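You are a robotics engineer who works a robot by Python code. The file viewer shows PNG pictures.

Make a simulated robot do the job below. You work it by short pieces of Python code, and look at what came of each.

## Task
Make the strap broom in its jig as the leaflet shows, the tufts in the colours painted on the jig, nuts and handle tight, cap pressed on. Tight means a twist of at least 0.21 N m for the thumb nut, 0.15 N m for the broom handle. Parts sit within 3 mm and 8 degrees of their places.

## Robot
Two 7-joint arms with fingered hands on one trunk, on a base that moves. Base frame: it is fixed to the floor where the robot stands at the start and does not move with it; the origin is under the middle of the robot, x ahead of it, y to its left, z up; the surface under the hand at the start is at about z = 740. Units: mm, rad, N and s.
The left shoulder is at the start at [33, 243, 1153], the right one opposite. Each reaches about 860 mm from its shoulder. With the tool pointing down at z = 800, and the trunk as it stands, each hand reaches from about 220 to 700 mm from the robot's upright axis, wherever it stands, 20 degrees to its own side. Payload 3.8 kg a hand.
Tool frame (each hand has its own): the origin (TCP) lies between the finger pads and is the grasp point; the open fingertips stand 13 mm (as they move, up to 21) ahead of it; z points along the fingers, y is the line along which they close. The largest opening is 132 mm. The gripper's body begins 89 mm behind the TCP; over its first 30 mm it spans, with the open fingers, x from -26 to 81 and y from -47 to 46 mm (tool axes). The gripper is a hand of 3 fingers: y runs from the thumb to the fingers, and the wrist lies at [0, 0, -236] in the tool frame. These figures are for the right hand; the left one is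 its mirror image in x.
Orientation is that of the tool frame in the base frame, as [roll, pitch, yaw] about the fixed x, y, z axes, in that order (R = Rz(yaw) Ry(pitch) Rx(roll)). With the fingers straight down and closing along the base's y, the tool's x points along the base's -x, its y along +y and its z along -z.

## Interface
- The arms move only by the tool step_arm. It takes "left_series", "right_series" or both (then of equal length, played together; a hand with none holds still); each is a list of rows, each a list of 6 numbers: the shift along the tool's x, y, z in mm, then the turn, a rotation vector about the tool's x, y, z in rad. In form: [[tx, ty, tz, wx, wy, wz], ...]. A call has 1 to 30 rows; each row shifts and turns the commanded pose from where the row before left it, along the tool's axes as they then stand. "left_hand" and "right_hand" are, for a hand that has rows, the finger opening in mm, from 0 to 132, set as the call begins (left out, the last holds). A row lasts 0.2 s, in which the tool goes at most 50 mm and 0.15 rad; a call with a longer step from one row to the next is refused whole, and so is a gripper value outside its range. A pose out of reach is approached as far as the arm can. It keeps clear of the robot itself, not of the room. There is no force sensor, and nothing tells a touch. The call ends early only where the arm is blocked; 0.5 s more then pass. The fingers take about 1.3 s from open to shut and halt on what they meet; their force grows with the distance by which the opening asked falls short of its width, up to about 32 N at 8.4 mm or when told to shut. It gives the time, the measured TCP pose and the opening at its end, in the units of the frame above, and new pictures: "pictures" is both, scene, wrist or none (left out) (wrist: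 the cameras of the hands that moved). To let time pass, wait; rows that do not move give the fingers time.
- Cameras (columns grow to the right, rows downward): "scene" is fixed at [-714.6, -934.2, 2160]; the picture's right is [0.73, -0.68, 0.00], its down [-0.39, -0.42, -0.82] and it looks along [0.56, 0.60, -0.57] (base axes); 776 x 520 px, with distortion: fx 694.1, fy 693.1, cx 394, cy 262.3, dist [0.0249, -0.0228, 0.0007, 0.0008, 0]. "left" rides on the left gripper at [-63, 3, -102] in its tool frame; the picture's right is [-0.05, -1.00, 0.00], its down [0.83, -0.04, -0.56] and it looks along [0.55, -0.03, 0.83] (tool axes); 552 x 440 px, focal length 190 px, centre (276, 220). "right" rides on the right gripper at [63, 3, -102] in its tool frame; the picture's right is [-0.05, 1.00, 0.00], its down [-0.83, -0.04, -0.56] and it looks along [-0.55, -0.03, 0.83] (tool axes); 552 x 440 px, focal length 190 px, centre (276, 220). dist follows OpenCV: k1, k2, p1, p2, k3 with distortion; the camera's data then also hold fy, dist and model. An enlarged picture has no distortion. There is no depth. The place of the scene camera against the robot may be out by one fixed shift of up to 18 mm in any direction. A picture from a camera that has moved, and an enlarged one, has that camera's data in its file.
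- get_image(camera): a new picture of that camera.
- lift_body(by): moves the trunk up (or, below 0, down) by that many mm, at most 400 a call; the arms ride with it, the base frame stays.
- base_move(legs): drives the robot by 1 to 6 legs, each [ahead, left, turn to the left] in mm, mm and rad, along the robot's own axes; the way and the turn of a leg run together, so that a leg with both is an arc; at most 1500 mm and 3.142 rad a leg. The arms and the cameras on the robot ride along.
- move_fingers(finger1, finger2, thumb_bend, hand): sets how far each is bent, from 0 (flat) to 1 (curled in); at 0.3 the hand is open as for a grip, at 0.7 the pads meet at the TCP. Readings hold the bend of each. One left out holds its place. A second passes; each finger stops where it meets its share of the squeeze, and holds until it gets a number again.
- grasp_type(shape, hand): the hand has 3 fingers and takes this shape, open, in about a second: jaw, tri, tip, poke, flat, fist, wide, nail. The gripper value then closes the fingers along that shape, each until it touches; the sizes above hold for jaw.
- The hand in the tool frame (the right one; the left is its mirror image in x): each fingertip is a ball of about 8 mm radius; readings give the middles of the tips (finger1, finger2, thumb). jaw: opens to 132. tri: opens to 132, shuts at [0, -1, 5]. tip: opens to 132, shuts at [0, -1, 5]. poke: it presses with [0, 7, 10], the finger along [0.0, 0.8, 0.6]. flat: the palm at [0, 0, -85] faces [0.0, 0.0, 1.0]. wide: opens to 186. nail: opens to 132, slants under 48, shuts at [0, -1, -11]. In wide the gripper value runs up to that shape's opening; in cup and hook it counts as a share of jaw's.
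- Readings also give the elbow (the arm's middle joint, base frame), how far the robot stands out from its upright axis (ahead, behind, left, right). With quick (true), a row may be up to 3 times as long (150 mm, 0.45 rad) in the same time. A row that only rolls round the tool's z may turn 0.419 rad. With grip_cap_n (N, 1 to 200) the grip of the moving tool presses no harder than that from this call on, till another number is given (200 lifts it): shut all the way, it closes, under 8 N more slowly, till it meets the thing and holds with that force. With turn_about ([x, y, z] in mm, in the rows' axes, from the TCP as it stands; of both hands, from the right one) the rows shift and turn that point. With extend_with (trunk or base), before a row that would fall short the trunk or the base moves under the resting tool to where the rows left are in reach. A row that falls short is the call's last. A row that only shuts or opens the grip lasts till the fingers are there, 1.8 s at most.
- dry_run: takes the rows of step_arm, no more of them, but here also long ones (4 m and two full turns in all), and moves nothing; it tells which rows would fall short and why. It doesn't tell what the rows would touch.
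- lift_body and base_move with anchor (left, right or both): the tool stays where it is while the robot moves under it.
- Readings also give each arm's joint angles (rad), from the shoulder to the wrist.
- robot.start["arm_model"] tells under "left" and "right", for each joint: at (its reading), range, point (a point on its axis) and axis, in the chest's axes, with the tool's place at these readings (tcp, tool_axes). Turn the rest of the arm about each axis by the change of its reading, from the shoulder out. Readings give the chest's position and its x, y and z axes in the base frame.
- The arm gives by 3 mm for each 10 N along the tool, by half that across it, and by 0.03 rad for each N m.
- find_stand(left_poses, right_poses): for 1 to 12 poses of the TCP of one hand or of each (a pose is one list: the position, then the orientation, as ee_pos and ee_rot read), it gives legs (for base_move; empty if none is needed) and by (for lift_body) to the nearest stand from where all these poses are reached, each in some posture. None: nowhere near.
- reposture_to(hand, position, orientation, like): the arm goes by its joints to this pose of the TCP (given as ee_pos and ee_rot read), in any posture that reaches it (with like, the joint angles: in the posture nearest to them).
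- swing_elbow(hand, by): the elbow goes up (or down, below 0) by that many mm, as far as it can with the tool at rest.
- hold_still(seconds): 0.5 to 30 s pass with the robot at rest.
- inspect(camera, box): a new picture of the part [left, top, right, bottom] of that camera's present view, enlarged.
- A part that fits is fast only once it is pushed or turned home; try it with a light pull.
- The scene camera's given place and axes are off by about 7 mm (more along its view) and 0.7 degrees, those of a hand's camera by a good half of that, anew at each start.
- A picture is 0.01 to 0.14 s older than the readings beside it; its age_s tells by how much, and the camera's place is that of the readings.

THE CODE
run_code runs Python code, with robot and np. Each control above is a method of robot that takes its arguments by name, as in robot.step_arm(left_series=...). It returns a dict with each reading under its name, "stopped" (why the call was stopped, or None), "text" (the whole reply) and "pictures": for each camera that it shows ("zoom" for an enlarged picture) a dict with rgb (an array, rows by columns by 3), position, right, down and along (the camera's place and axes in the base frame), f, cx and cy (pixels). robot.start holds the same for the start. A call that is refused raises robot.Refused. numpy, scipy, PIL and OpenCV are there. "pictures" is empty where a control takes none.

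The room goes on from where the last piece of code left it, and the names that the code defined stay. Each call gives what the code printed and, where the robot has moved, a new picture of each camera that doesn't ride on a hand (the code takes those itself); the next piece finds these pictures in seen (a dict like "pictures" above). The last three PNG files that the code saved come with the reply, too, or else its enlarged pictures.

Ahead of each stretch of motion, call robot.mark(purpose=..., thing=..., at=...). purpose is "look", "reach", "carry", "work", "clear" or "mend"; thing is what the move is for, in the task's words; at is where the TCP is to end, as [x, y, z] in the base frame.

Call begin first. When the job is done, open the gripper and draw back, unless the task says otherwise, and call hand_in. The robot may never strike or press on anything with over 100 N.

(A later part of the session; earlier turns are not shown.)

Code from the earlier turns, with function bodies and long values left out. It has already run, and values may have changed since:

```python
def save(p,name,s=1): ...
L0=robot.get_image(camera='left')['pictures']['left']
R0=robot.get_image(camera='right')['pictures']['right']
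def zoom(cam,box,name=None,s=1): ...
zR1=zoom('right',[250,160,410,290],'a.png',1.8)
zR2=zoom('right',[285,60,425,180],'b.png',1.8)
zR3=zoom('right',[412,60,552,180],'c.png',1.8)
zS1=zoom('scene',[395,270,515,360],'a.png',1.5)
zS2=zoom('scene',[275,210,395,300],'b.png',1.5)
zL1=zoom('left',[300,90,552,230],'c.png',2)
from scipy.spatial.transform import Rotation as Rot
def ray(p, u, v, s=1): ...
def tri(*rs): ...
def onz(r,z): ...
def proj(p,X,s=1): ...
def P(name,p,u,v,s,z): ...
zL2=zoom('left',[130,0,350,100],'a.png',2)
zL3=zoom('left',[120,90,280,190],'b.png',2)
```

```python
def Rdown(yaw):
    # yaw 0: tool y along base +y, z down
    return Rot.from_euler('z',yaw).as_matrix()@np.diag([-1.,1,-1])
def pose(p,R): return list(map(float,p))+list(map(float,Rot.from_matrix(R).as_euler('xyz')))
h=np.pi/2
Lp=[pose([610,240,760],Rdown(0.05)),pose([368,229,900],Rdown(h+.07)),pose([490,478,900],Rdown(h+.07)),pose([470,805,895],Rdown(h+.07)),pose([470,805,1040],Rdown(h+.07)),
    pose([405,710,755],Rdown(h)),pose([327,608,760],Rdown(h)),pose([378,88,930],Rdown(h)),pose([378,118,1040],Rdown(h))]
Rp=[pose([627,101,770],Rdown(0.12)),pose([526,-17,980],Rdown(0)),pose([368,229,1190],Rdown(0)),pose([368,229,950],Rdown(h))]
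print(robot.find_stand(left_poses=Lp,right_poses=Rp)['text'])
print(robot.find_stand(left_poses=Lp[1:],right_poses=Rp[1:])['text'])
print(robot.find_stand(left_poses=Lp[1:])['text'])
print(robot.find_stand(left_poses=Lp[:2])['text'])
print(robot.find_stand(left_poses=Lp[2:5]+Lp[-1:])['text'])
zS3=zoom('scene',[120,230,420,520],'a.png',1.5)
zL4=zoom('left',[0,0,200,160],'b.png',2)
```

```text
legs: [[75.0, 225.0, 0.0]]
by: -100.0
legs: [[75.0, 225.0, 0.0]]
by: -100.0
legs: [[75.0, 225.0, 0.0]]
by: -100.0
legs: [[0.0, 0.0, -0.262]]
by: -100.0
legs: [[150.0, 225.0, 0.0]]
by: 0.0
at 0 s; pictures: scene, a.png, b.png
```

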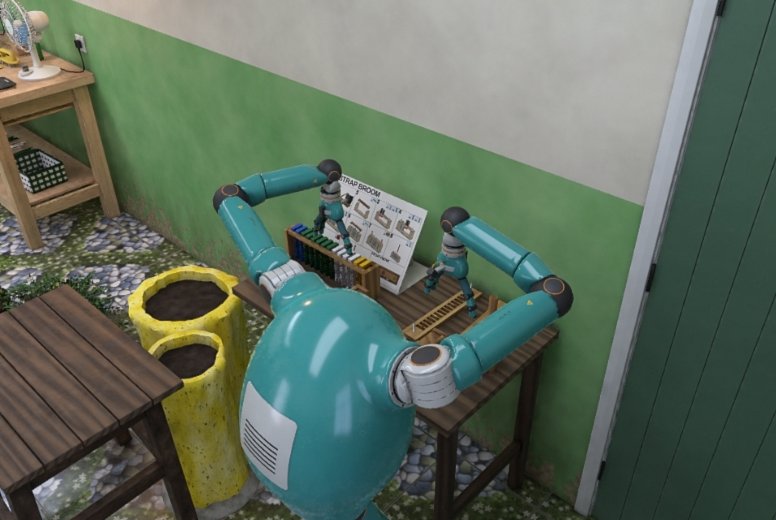

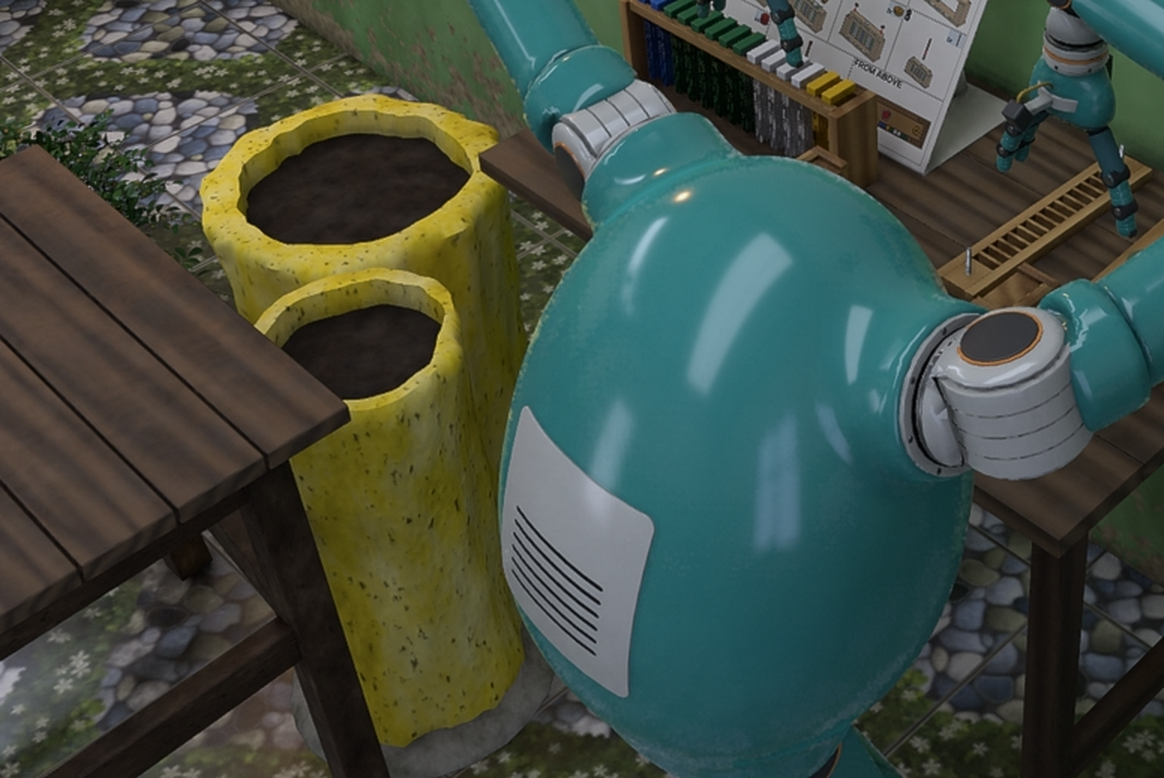

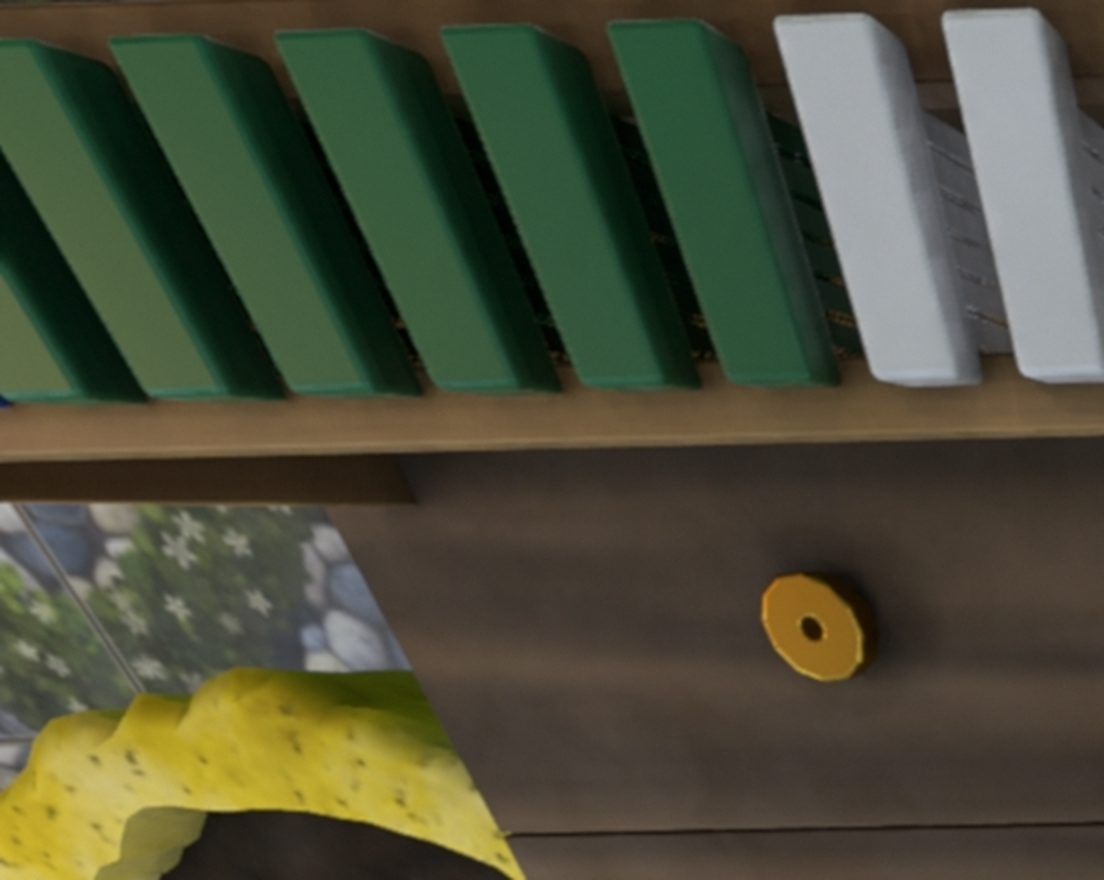

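```python
P('toeR',R0,495,78,2,30);P('toeL',R0,590,72,2,30)
P('table corner R',R0,425,128,2,740);P('table edge',R0,1100,20,2,740);P('table corner L',L0,246,427,2,740);P('table edge',L0,1080,413,2,740)
P('table back R',R0,530,552,2,740)
S0=robot.start['pictures']['scene']
print('pot small rim', tri(ray(zS3,365,345,1.5),ray(L0,400,495,2)))
print('pot big rim', tri(ray(zS3,358,188,1.5),ray(L0,150,375,2)))
print('table2 corner', tri(ray(zS3,347,405,1.5),ray(L0,512,612,2)))
print('leaflet top right', tri(ray(S0,427.5,210),ray(R0,1040,696,2)))
AM=robot.start['arm_model']
def fk_chest(side,q):
    m=AM[side]; R=np.eye(3); t=np.zeros(3); pts=[];axs=[]
    for i in range(7):
        a=np.array(m['axis'][i],float);a/=np.linalg.norm(a);p=np.array(m['point'][i],float)
        pts.append(R@p+t);axs.append(R@a)
        Ri=Rot.from_rotvec(a*(q[i]-m['at'][i])).as_matrix()
        t=t+R@(p-Ri@p);R=R@Ri
    return R@np.array(m['tcp'])+t, R@np.array(m['tool_axes']).T, np.array(pts),np.array(axs)
def chest(st): return np.array(st['chest position'],float),np.array(st['chest axes'],float).T
st=robot.start
cp,cR=chest(st)
for s in ['left','right']:
    p,R,pts,_=fk_chest(s,st[s+'_joint angles']); print(cp+cR@p, st[s+'_ee_pos'],'\n',np.round(cR@R,2)); print(cp+pts@cR.T)
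zoom('left',[330,180,552,440],'a.png',2);
```

```text
toeR [ 104.4 -109.6   30. ]
toeL [106.   98.8  30. ]
table corner R [ 260.8 -102.9  740. ]
table edge [224.7 435.4 740. ]
table corner L [197.5 839.6 740. ]
table edge [ 264.2 -103.6  740. ]
table back R [816.9 -59.7 740. ]
pot small rim (array([-45.8, 762.5, 587.5]), array([7.6, 7.6]))
pot big rim (array([ 146.1, 1163.4,  512. ]), array([4.5, 4.5]))
table2 corner (array([-169.3,  540.1,  732.6]), array([3.1, 3.1]))
leaflet top right (array([ 690.9,  406.4, 1016.9]), array([4.4, 4.4]))
[ 381.7  495.3 1010.4] [382.6, 496.2, 1009.8] 
 [[-1.  0.  0.]
 [ 0.  1.  0.]
 [-0.  0. -1.]]
[[  26.   173.8 1153.6]
 [  33.5  242.4 1153. ]
 [  40.8  335.4 1178.7]
 [  87.5  549.6 1239.7]
 [ 187.   550.9 1247.3]
 [ 381.5  495.3 1246.7]
 [ 381.6  495.3 1191.7]]
[ 372.     3.4 1063.9] [373.2, 3.7, 1064.8] 
 [[-1.  0. -0.]
 [ 0.  1.  0.]
 [ 0.  0. -1.]]
[[  26.  -174.  1153.6]
 [  51.1 -234.9 1174.1]
 [ 142.9 -259.7 1191.5]
 [ 363.4 -289.5 1239.2]
 [ 385.8 -195.5 1263.6]
 [ 372.3    3.1 1300.3]
 [ 372.2    3.1 1245.3]]
at 0 s; pictures: a.png
```

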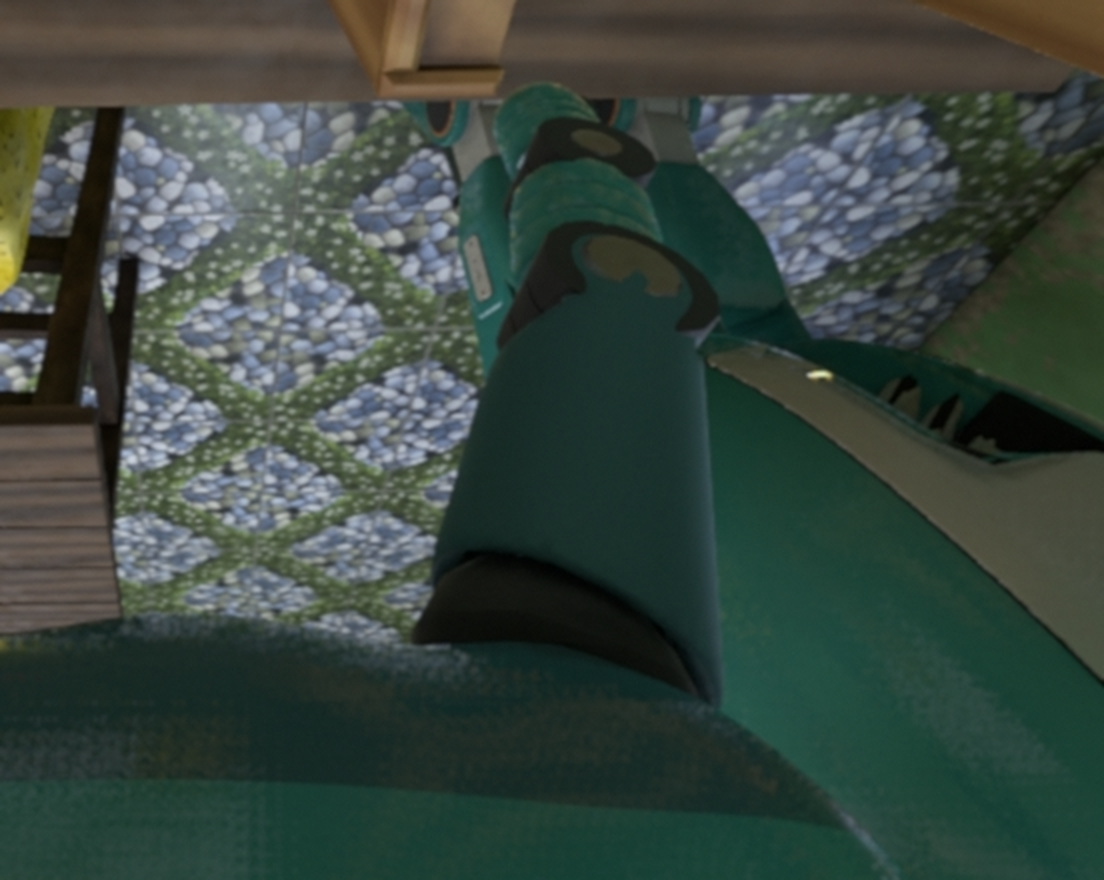

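```python
def ony(r,y):
    o,d=r;return o+d*(y-o[1])/d[1]
for uv in [(870,565),(930,570),(1000,600),(1050,628),(1100,625),(865,460),(915,545)]:
    print(uv,ony(ray(L0,*uv,2),0),ony(ray(L0,*uv,2),-60))
from scipy.optimize import least_squares
def ik(side,p,R,cp,cR,q0,w=2.0):
    pc=cR.T@(np.array(p,float)-cp);Rc=cR.T@R
    rg=np.array(AM[side]['range']);q0=np.clip(np.array(q0,float),rg[:,0]+.03,rg[:,1]-.03)
    def f(q):
        a,B,_,_=fk_chest(side,q)
        return np.r_[a-pc,300*Rot.from_matrix(B@Rc.T).as_rotvec(),w*(q-q0)]
    r=least_squares(f,q0,bounds=(rg[:,0]+.02,rg[:,1]-.02),max_nfev=60)
    return r.x,np.linalg.norm(r.fun[:3]),np.linalg.norm(r.fun[3:6])/300
def chk(dx,dy,th,dz=0):
    Rz=Rot.from_euler('z',th).as_matrix()
    c=Rz@cp+[dx,dy,dz];C=Rz@cR
    for side,Ps in (('left',Lp),('right',Rp)):
        for P_ in Ps:
            q,e,er=ik(side,P_[:3],Rot.from_euler('xyz',P_[3:]).as_matrix(),c,C,st[side+'_joint angles'])
            print(side,np.array(P_[:3]),np.round(q,2).tolist(),round(e,1),round(er,3))
chk(60,235,0.0)
```

```text
(870, 565) [ -1.3  -0.  742.2] [-54.8 -60.  697.8]
(930, 570) [ 65.5   0.  802.3] [ 20.  -60.  765.1]
(1000, 600) [100.5   0.  867.6] [ 59.3 -60.  838.3]
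(1050, 628) [114.5   0.  906.9] [ 75.  -60.  882.3]
(1100, 625) [148.    0.  923.5] [112.5 -60.  900.8]
(865, 460) [119.9   0.  641.6] [ 81.  -60.  585.2]
(915, 545) [ 75.8  -0.  770.7] [ 31.6 -60.  729.8]
left [610. 240. 760.] [1.33, 0.24, -0.9, 0.96, -2.19, 1.56, -0.66] 0.1 0.0
left [368. 229. 900.] [1.31, 0.41, -0.95, 2.11, -1.88, 1.99, 1.86] 0.1 0.0
left [490. 478. 900.] [0.96, 0.96, -0.48, 2.0, -1.87, 1.95, 1.04] 0.0 0.0
left [470. 805. 895.] [0.49, 1.57, -0.28, 1.48, -1.57, 1.51, 0.12] 0.0 0.0
left [ 470.  805. 1040.] [-0.23, 2.26, 0.09, 1.34, -0.82, 1.32, -0.12] 0.0 0.0
left [405. 710. 755.] [0.17, 1.33, -0.21, 1.84, -1.9, 1.36, 0.36] 0.0 0.0
left [327. 608. 760.] [-0.02, 1.12, -0.08, 2.27, -2.14, 1.58, 0.64] 0.0 0.0
left [378.  88. 930.] [1.51, 0.02, -0.94, 1.63, -1.97, 1.99, 1.73] 0.0 0.0
left [ 378.  118. 1040.] [-0.82, 2.55, 1.57, 2.29, -1.08, 1.0, 1.5] 163.8 0.372
right [627. 101. 770.] [1.48, 0.65, -1.39, 1.16, 1.46, -1.29, -0.86] 0.0 0.0
right [526. -17. 980.] [1.57, 1.28, -1.12, 1.86, 1.69, -1.61, -0.63] 0.0 0.0
right [ 368.  229. 1190.] [2.16, 0.72, -0.93, 1.84, 2.12, -1.89, 0.2] 0.0 0.0
right [368. 229. 950.] [1.72, 0.64, -1.2, 2.16, 1.6, -1.63, -1.27] 0.0 0.0
at 0 s; pictures: none, as the robot has not moved
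```

```python
def shiftp(P_,dx,dy,th):
    Rz=Rot.from_euler('z',-th).as_matrix()
    return pose(Rz@(np.array(P_[:3])-[dx,dy,0]),Rz@Rot.from_euler('xyz',P_[3:]).as_matrix())
def testst(dx,dy,th):
    out=[]
    for P_ in Lp:
        r=robot.find_stand(left_poses=[shiftp(P_,dx,dy,th)]); out.append('ok' if (r['legs'] is not None and len(r['legs'])==0 and abs(r['by'])<1) else r['text'].replace('\n',' '))
    out.append('|')
    for P_ in Rp:
        r=robot.find_stand(right_poses=[shiftp(P_,dx,dy,th)]); out.append('ok' if (r['legs'] is not None and len(r['legs'])==0 and abs(r['by'])<1) else r['text'].replace('\n',' '))
    print((dx,dy,th),out)
import time
t0=time.time()
for c in [(50,160,0),(70,170,0),(60,130,0),(75,225,0),(60,200,-0.1)]:
    testst(*c)
print(time.time()-t0)
chk(60,160,0)
```

```text
(50, 160, 0) ['legs: [[0.0, -75.0, 0.0]] by: -100.0', 'legs: [] by: -100.0', 'ok', 'legs: [[0.0, 75.0, 0.0]] by: -100.0', 'legs: [[0.0, 150.0, 0.0]] by: 0.0', 'ok', 'ok', 'ok', 'legs: [] by: -200.0', '|', 'legs: [[0.0, 75.0, 0.0]] by: -100.0', 'ok', 'ok', 'ok']
(70, 170, 0) ['legs: [] by: -100.0', 'ok', 'ok', 'legs: [[0.0, 75.0, 0.0]] by: 0.0', 'legs: [[0.0, 75.0, 0.0]] by: 0.0', 'ok', 'ok', 'ok', 'legs: [] by: -100.0', '|', 'legs: [] by: -100.0', 'ok', 'ok', 'ok']
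(60, 130, 0) ['legs: [] by: -100.0', 'ok', 'ok', 'legs: [[0.0, 150.0, 0.0]] by: 0.0', 'legs: [[0.0, 150.0, 0.0]] by: 0.0', 'ok', 'ok', 'legs: [] by: -100.0', 'legs: [[0.0, -75.0, 0.0]] by: 0.0', '|', 'legs: [[0.0, 75.0, 0.0]] by: -100.0', 'ok', 'ok', 'ok']
(75, 225, 0) ['legs: [[0.0, -75.0, 0.0]] by: -100.0', 'legs: [] by: -100.0', 'ok', 'ok', 'legs: [[0.0, 75.0, 0.0]] by: 0.0', 'ok', 'ok', 'ok', 'ok', '|', 'legs: [] by: -100.0', 'ok', 'ok', 'ok']
(60, 200, -0.1) ['legs: [] by: -100.0', 'ok', 'ok', 'legs: [] by: -100.0', 'legs: [[0.0, 75.0, 0.0]] by: 0.0', 'ok', 'ok', 'ok', 'legs: [] by: -100.0', '|', 'legs: [[0.0, 75.0, 0.0]] by: -100.0', 'ok', 'ok', 'ok']
13.474326610565186
left [610. 240. 760.] [1.23, 0.42, -0.86, 1.16, -2.17, 1.6, -0.7] 0.0 0.0
left [368. 229. 900.] [1.2, 0.63, -0.87, 2.28, -1.83, 1.99, 1.79] 0.1 0.0
left [490. 478. 900.] [0.85, 1.16, -0.42, 1.96, -1.8, 1.84, 0.86] 0.0 0.0
left [470. 805. 895.] [0.58, 1.52, -0.31, 1.17, -1.61, 1.55, -0.14] 0.0 0.0
left [ 470.  805. 1040.] [0.87, 1.62, -0.29, 1.1, -1.63, 1.87, -0.17] 0.0 0.0
left [405. 710. 755.] [0.14, 1.43, -0.24, 1.63, -1.75, 1.23, 0.14] 0.0 0.0
left [327. 608. 760.] [-0.18, 1.25, 0.07, 2.12, -2.0, 1.41, 0.45] 0.0 0.0
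left [378.  88. 930.] [1.45, 0.24, -0.95, 1.9, -1.86, 1.99, 1.8] 0.1 0.0
left [ 378.  118. 1040.] [-0.84, 2.55, 1.57, 2.26, -1.08, 1.11, 1.47] 112.3 0.27
right [627. 101. 770.] [1.54, 0.47, -1.4, 1.03, 1.46, -1.3, -0.8] 0.0 0.0
right [526. -17. 980.] [1.63, 1.1, -1.14, 1.84, 1.66, -1.64, -0.46] 0.0 0.0
right [ 368.  229. 1190.] [2.23, 0.5, -0.97, 1.63, 2.05, -1.88, 0.2] 0.0 0.0
right [368. 229. 950.] [1.8, 0.42, -1.24, 1.94, 1.59, -1.61, -1.25] 0.0 0.0
at 0 s; pictures: scene
```

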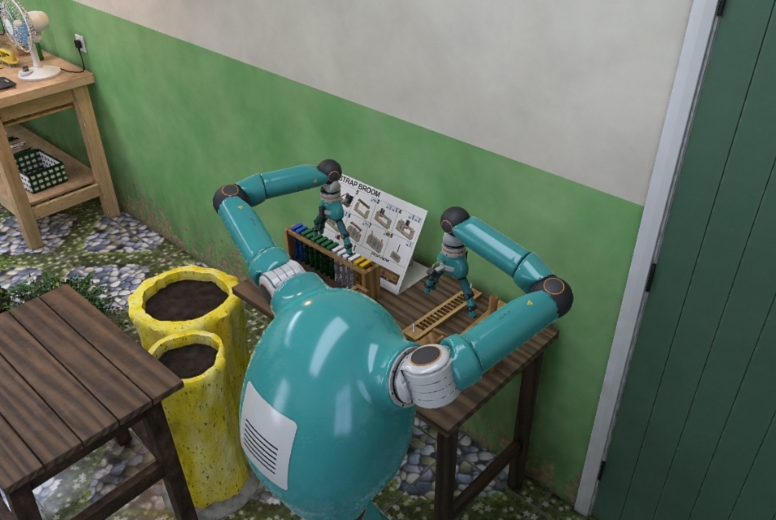

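```python
import pickle
LOG=[]
def upd(r):
    global st
    st=r
    LOG.append({k:v for k,v in r.items() if k not in('pictures','text')})
    if r.get('stopped'): print('STOPPED',r['stopped'])
    return r
def cur(side):
    return np.array(st[side+'_ee_pos'],float),Rot.from_euler('xyz',st[side+'_ee_rot']).as_matrix()
def yawof(R): 
    return np.arctan2(-R[0,1],R[1,1])
def show(side=None):
    for s in ([side] if side else ['left','right']):
        p,R=cur(s)
        print(s,p,'yaw %.4f'%yawof(R),'z-axis',np.round(R[:,2],4).tolist(),'open',st[s+'_opening'],'tips',np.array(st[s+'_fingertips']).tolist(),'q',np.round(st[s+'_joint angles'],2).tolist(),'t',st['t'])
PICS={}
def snap(cam,box=None,name=None,s=2,key=None):
    r=robot.inspect(camera=cam,box=[int(round(b)) for b in box]) if box is not None else robot.get_image(camera=cam)
    p=r['pictures']['zoom' if box is not None else cam]
    p['cam']=cam; p['s']=s
    if cam!='scene': p['tp'],p['tR']=cur(cam)
    if name: save(p,name,s)
    if key: PICS[key]=p
    return p
for k,p,c in [('zR1',zR1,'right'),('zR2',zR2,'right'),('zR3',zR3,'right'),('R0',R0,'right'),('zL1',zL1,'left'),('zL2',zL2,'left'),('zL3',zL3,'left'),('zL4',zL4,'left'),('L0',L0,'left')]:
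    p['cam']=c;p['tp'],p['tR']=cur(c);p['s']=1.8 if k.startswith('zR') else 2;PICS[k]=p
robot.mark(purpose='reach',thing='slotted bar of the broom',at=[610,240,765])
r=upd(robot.base_move(legs=[[65,205,0]]))
print(r['text'])
snap('left',None,'l.png',key='L1');snap('right',None,'r.png',key='R1');
```

```text
t: 2.5
left_ee_pos: [444.5, 698.4, 1010.5]
left_ee_rot: [-3.141, -0.001, -3.14]
left_opening: 132.1
left_shape: jaw
left_bend: [0.3, 0.3, 0.3]
left_fingertips: [[-12.1, 73.4, 5.0], [11.4, 74.0, 4.7], [-0.4, -75.1, 5.2]]
left_joint angles: [0.37, 1.848, -0.056, 1.763, -1.299, 1.567, -1.293]
left_elbow: [151.0, 752.2, 1239.7]
right_ee_pos: [435.1, 205.6, 1064.1]
right_ee_rot: [3.139, 0.001, 3.14]
right_opening: 132.1
right_shape: jaw
right_bend: [0.3, 0.3, 0.3]
right_fingertips: [[11.5, 74.5, 4.9], [-11.2, 74.1, 4.9], [-0.2, -75.3, 3.9]]
right_joint angles: [1.918, 0.675, -1.079, 1.857, 1.819, -1.754, 0.07]
right_elbow: [429.5, -83.6, 1240.8]
trunk travel left (down, up): [-453.0, 28.0]
robot x, y, heading: [61.4, 205.2, -0.002]
stands out: [468.0, 280.0, 617.0, 348.0]
chest position: [70.8, 203.7, 1158.5]
chest axes: [[0.9686, 0.0002, -0.2488], [0.0, 1.0, 0.0007], [0.2488, -0.0007, 0.9686]]
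at 3 s; pictures: scene, l.png, r.png
```

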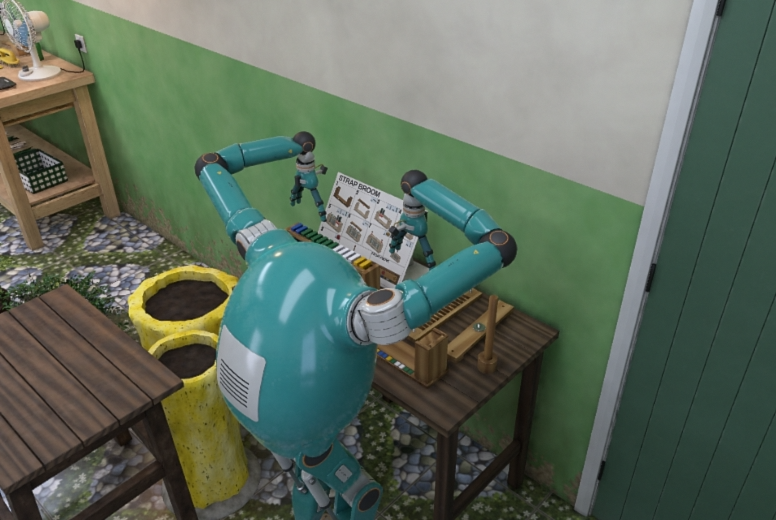

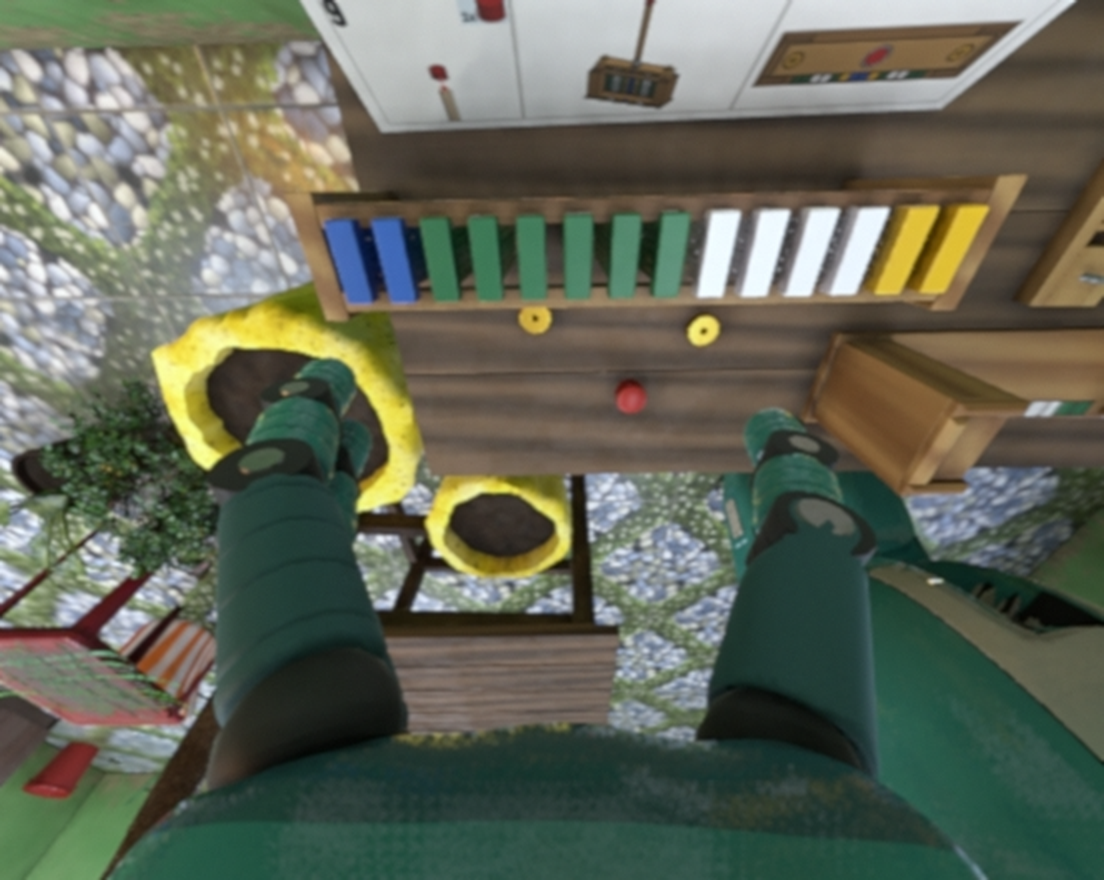

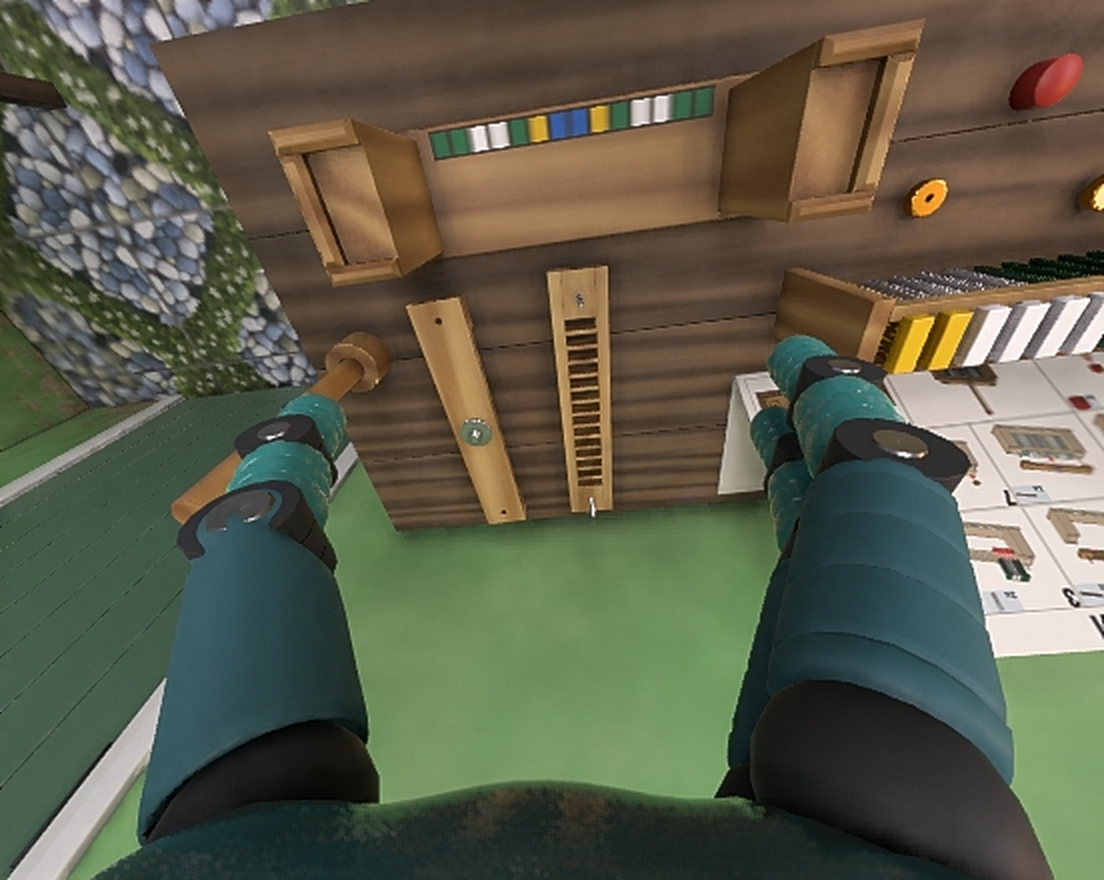

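```python
snap('right',[125,45,245,150],'a.png',key='R1a');snap('right',[345,0,485,120],'b.png',key='R1b');snap('right',[185,120,345,270],'c.png',key='R1c');
```

```text
at 3 s; pictures: a.png, b.png, c.png
```

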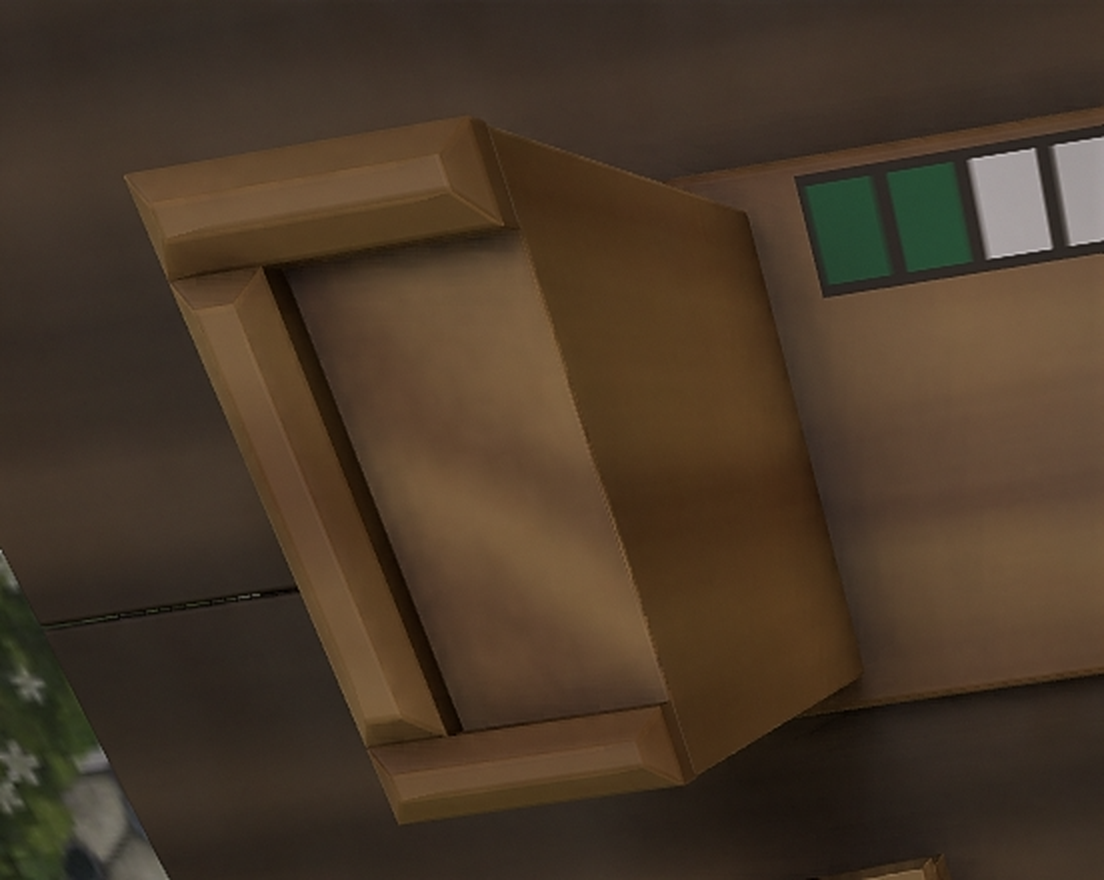

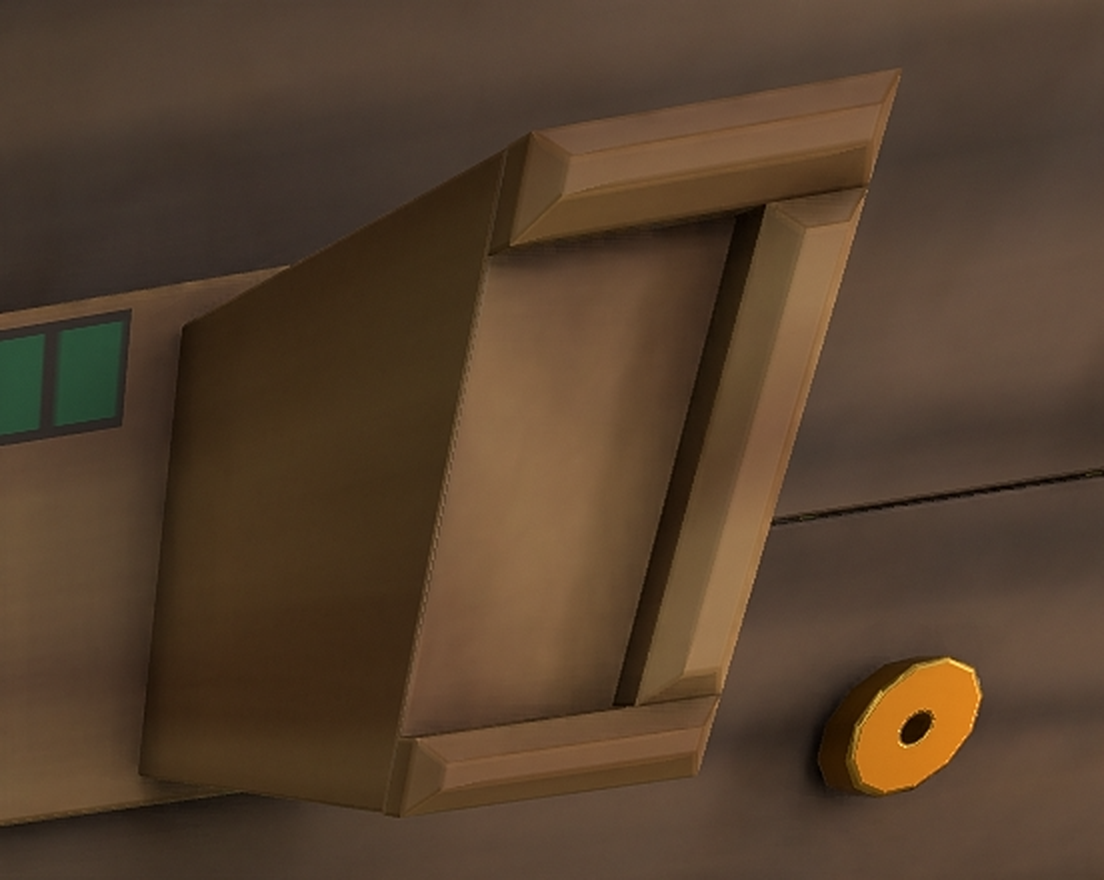

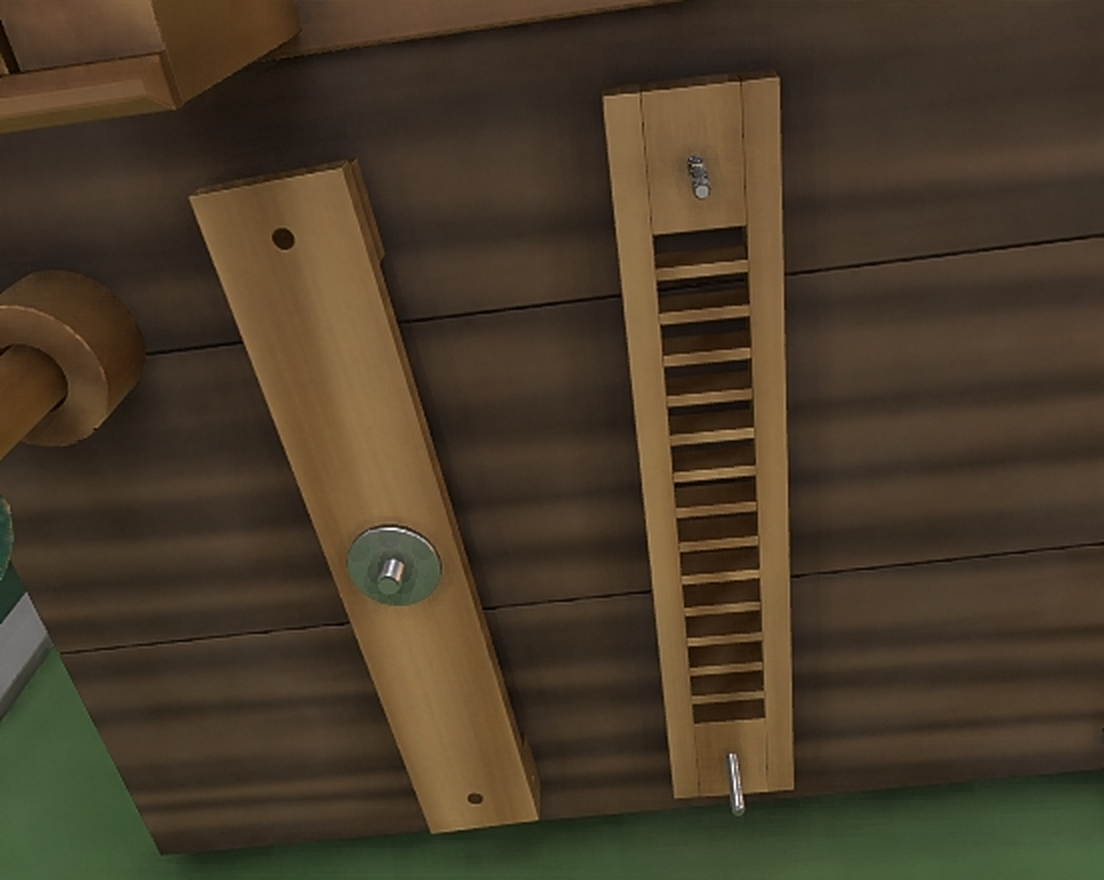

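```python
snap('left',[140,70,340,180],'a.png',key='L1a');snap('left',[330,60,552,260],'b.png',key='L1b');snap('scene',[315,170,400,250],'c.png',s=1.5,key='S1a');
```

```text
at 3 s; pictures: a.png, b.png, c.png
```

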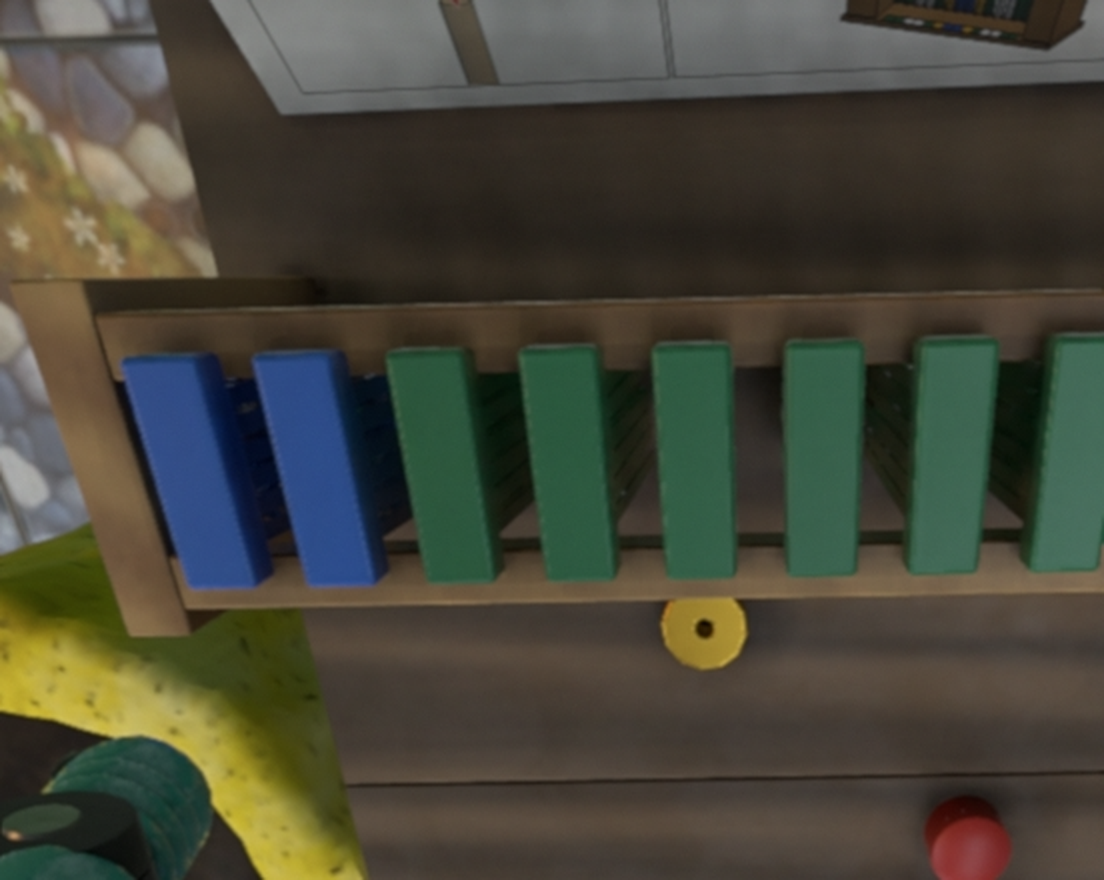

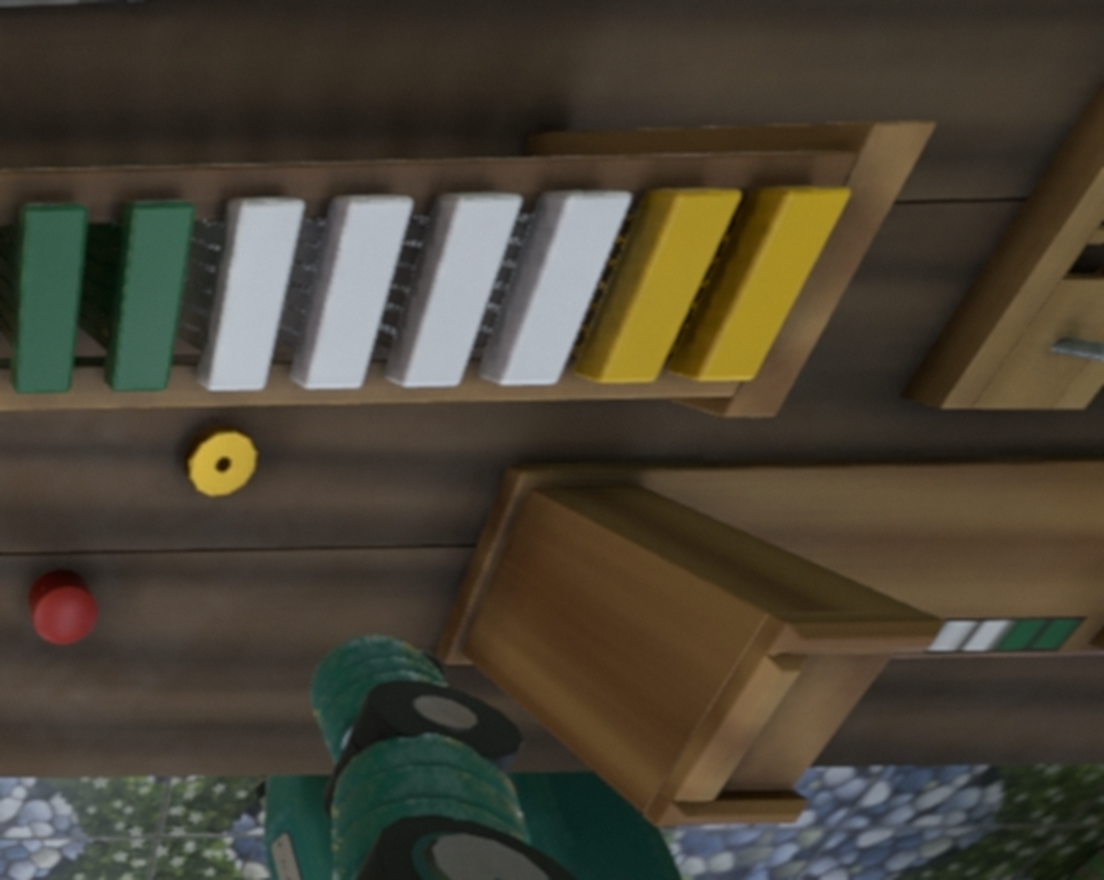

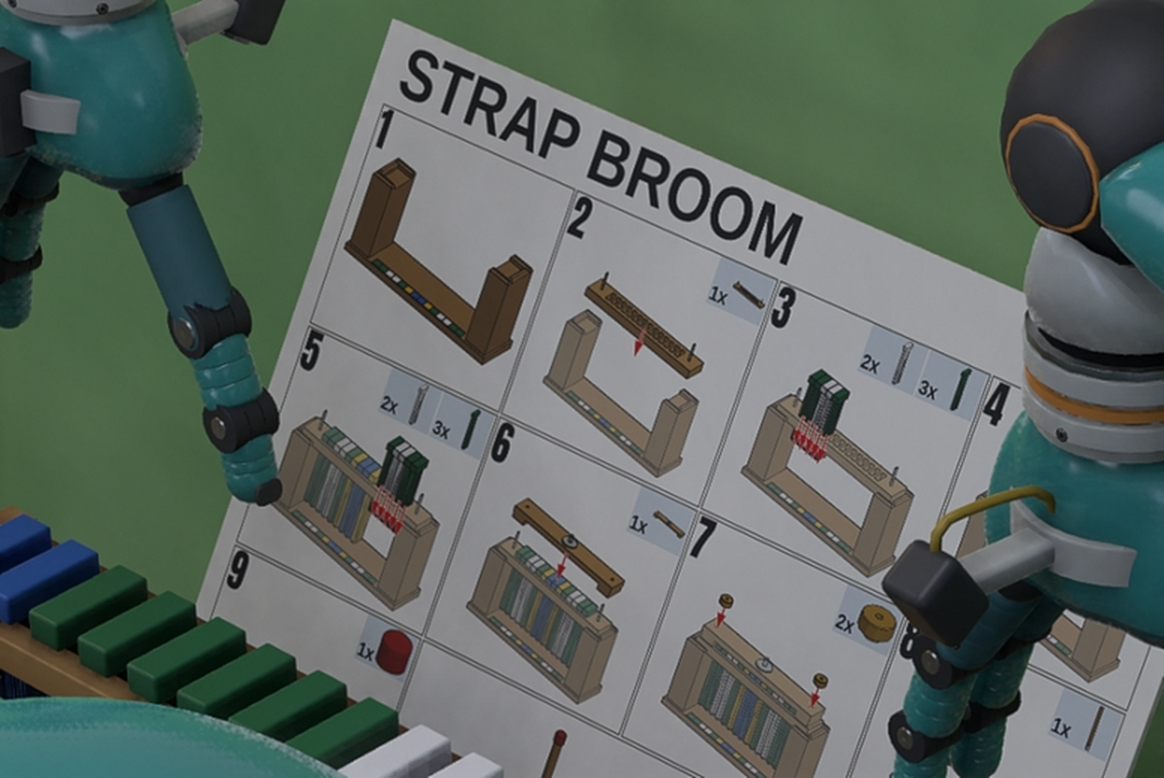

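```python
snap('scene',[405,285,525,390],'a.png',s=1.5,key='S1b');snap('left',[150,0,350,70],'b.png',key='L1c');snap('right',[420,0,552,200],'c.png',key='R1d');
```

```text
at 3 s; pictures: a.png, b.png, c.png
```

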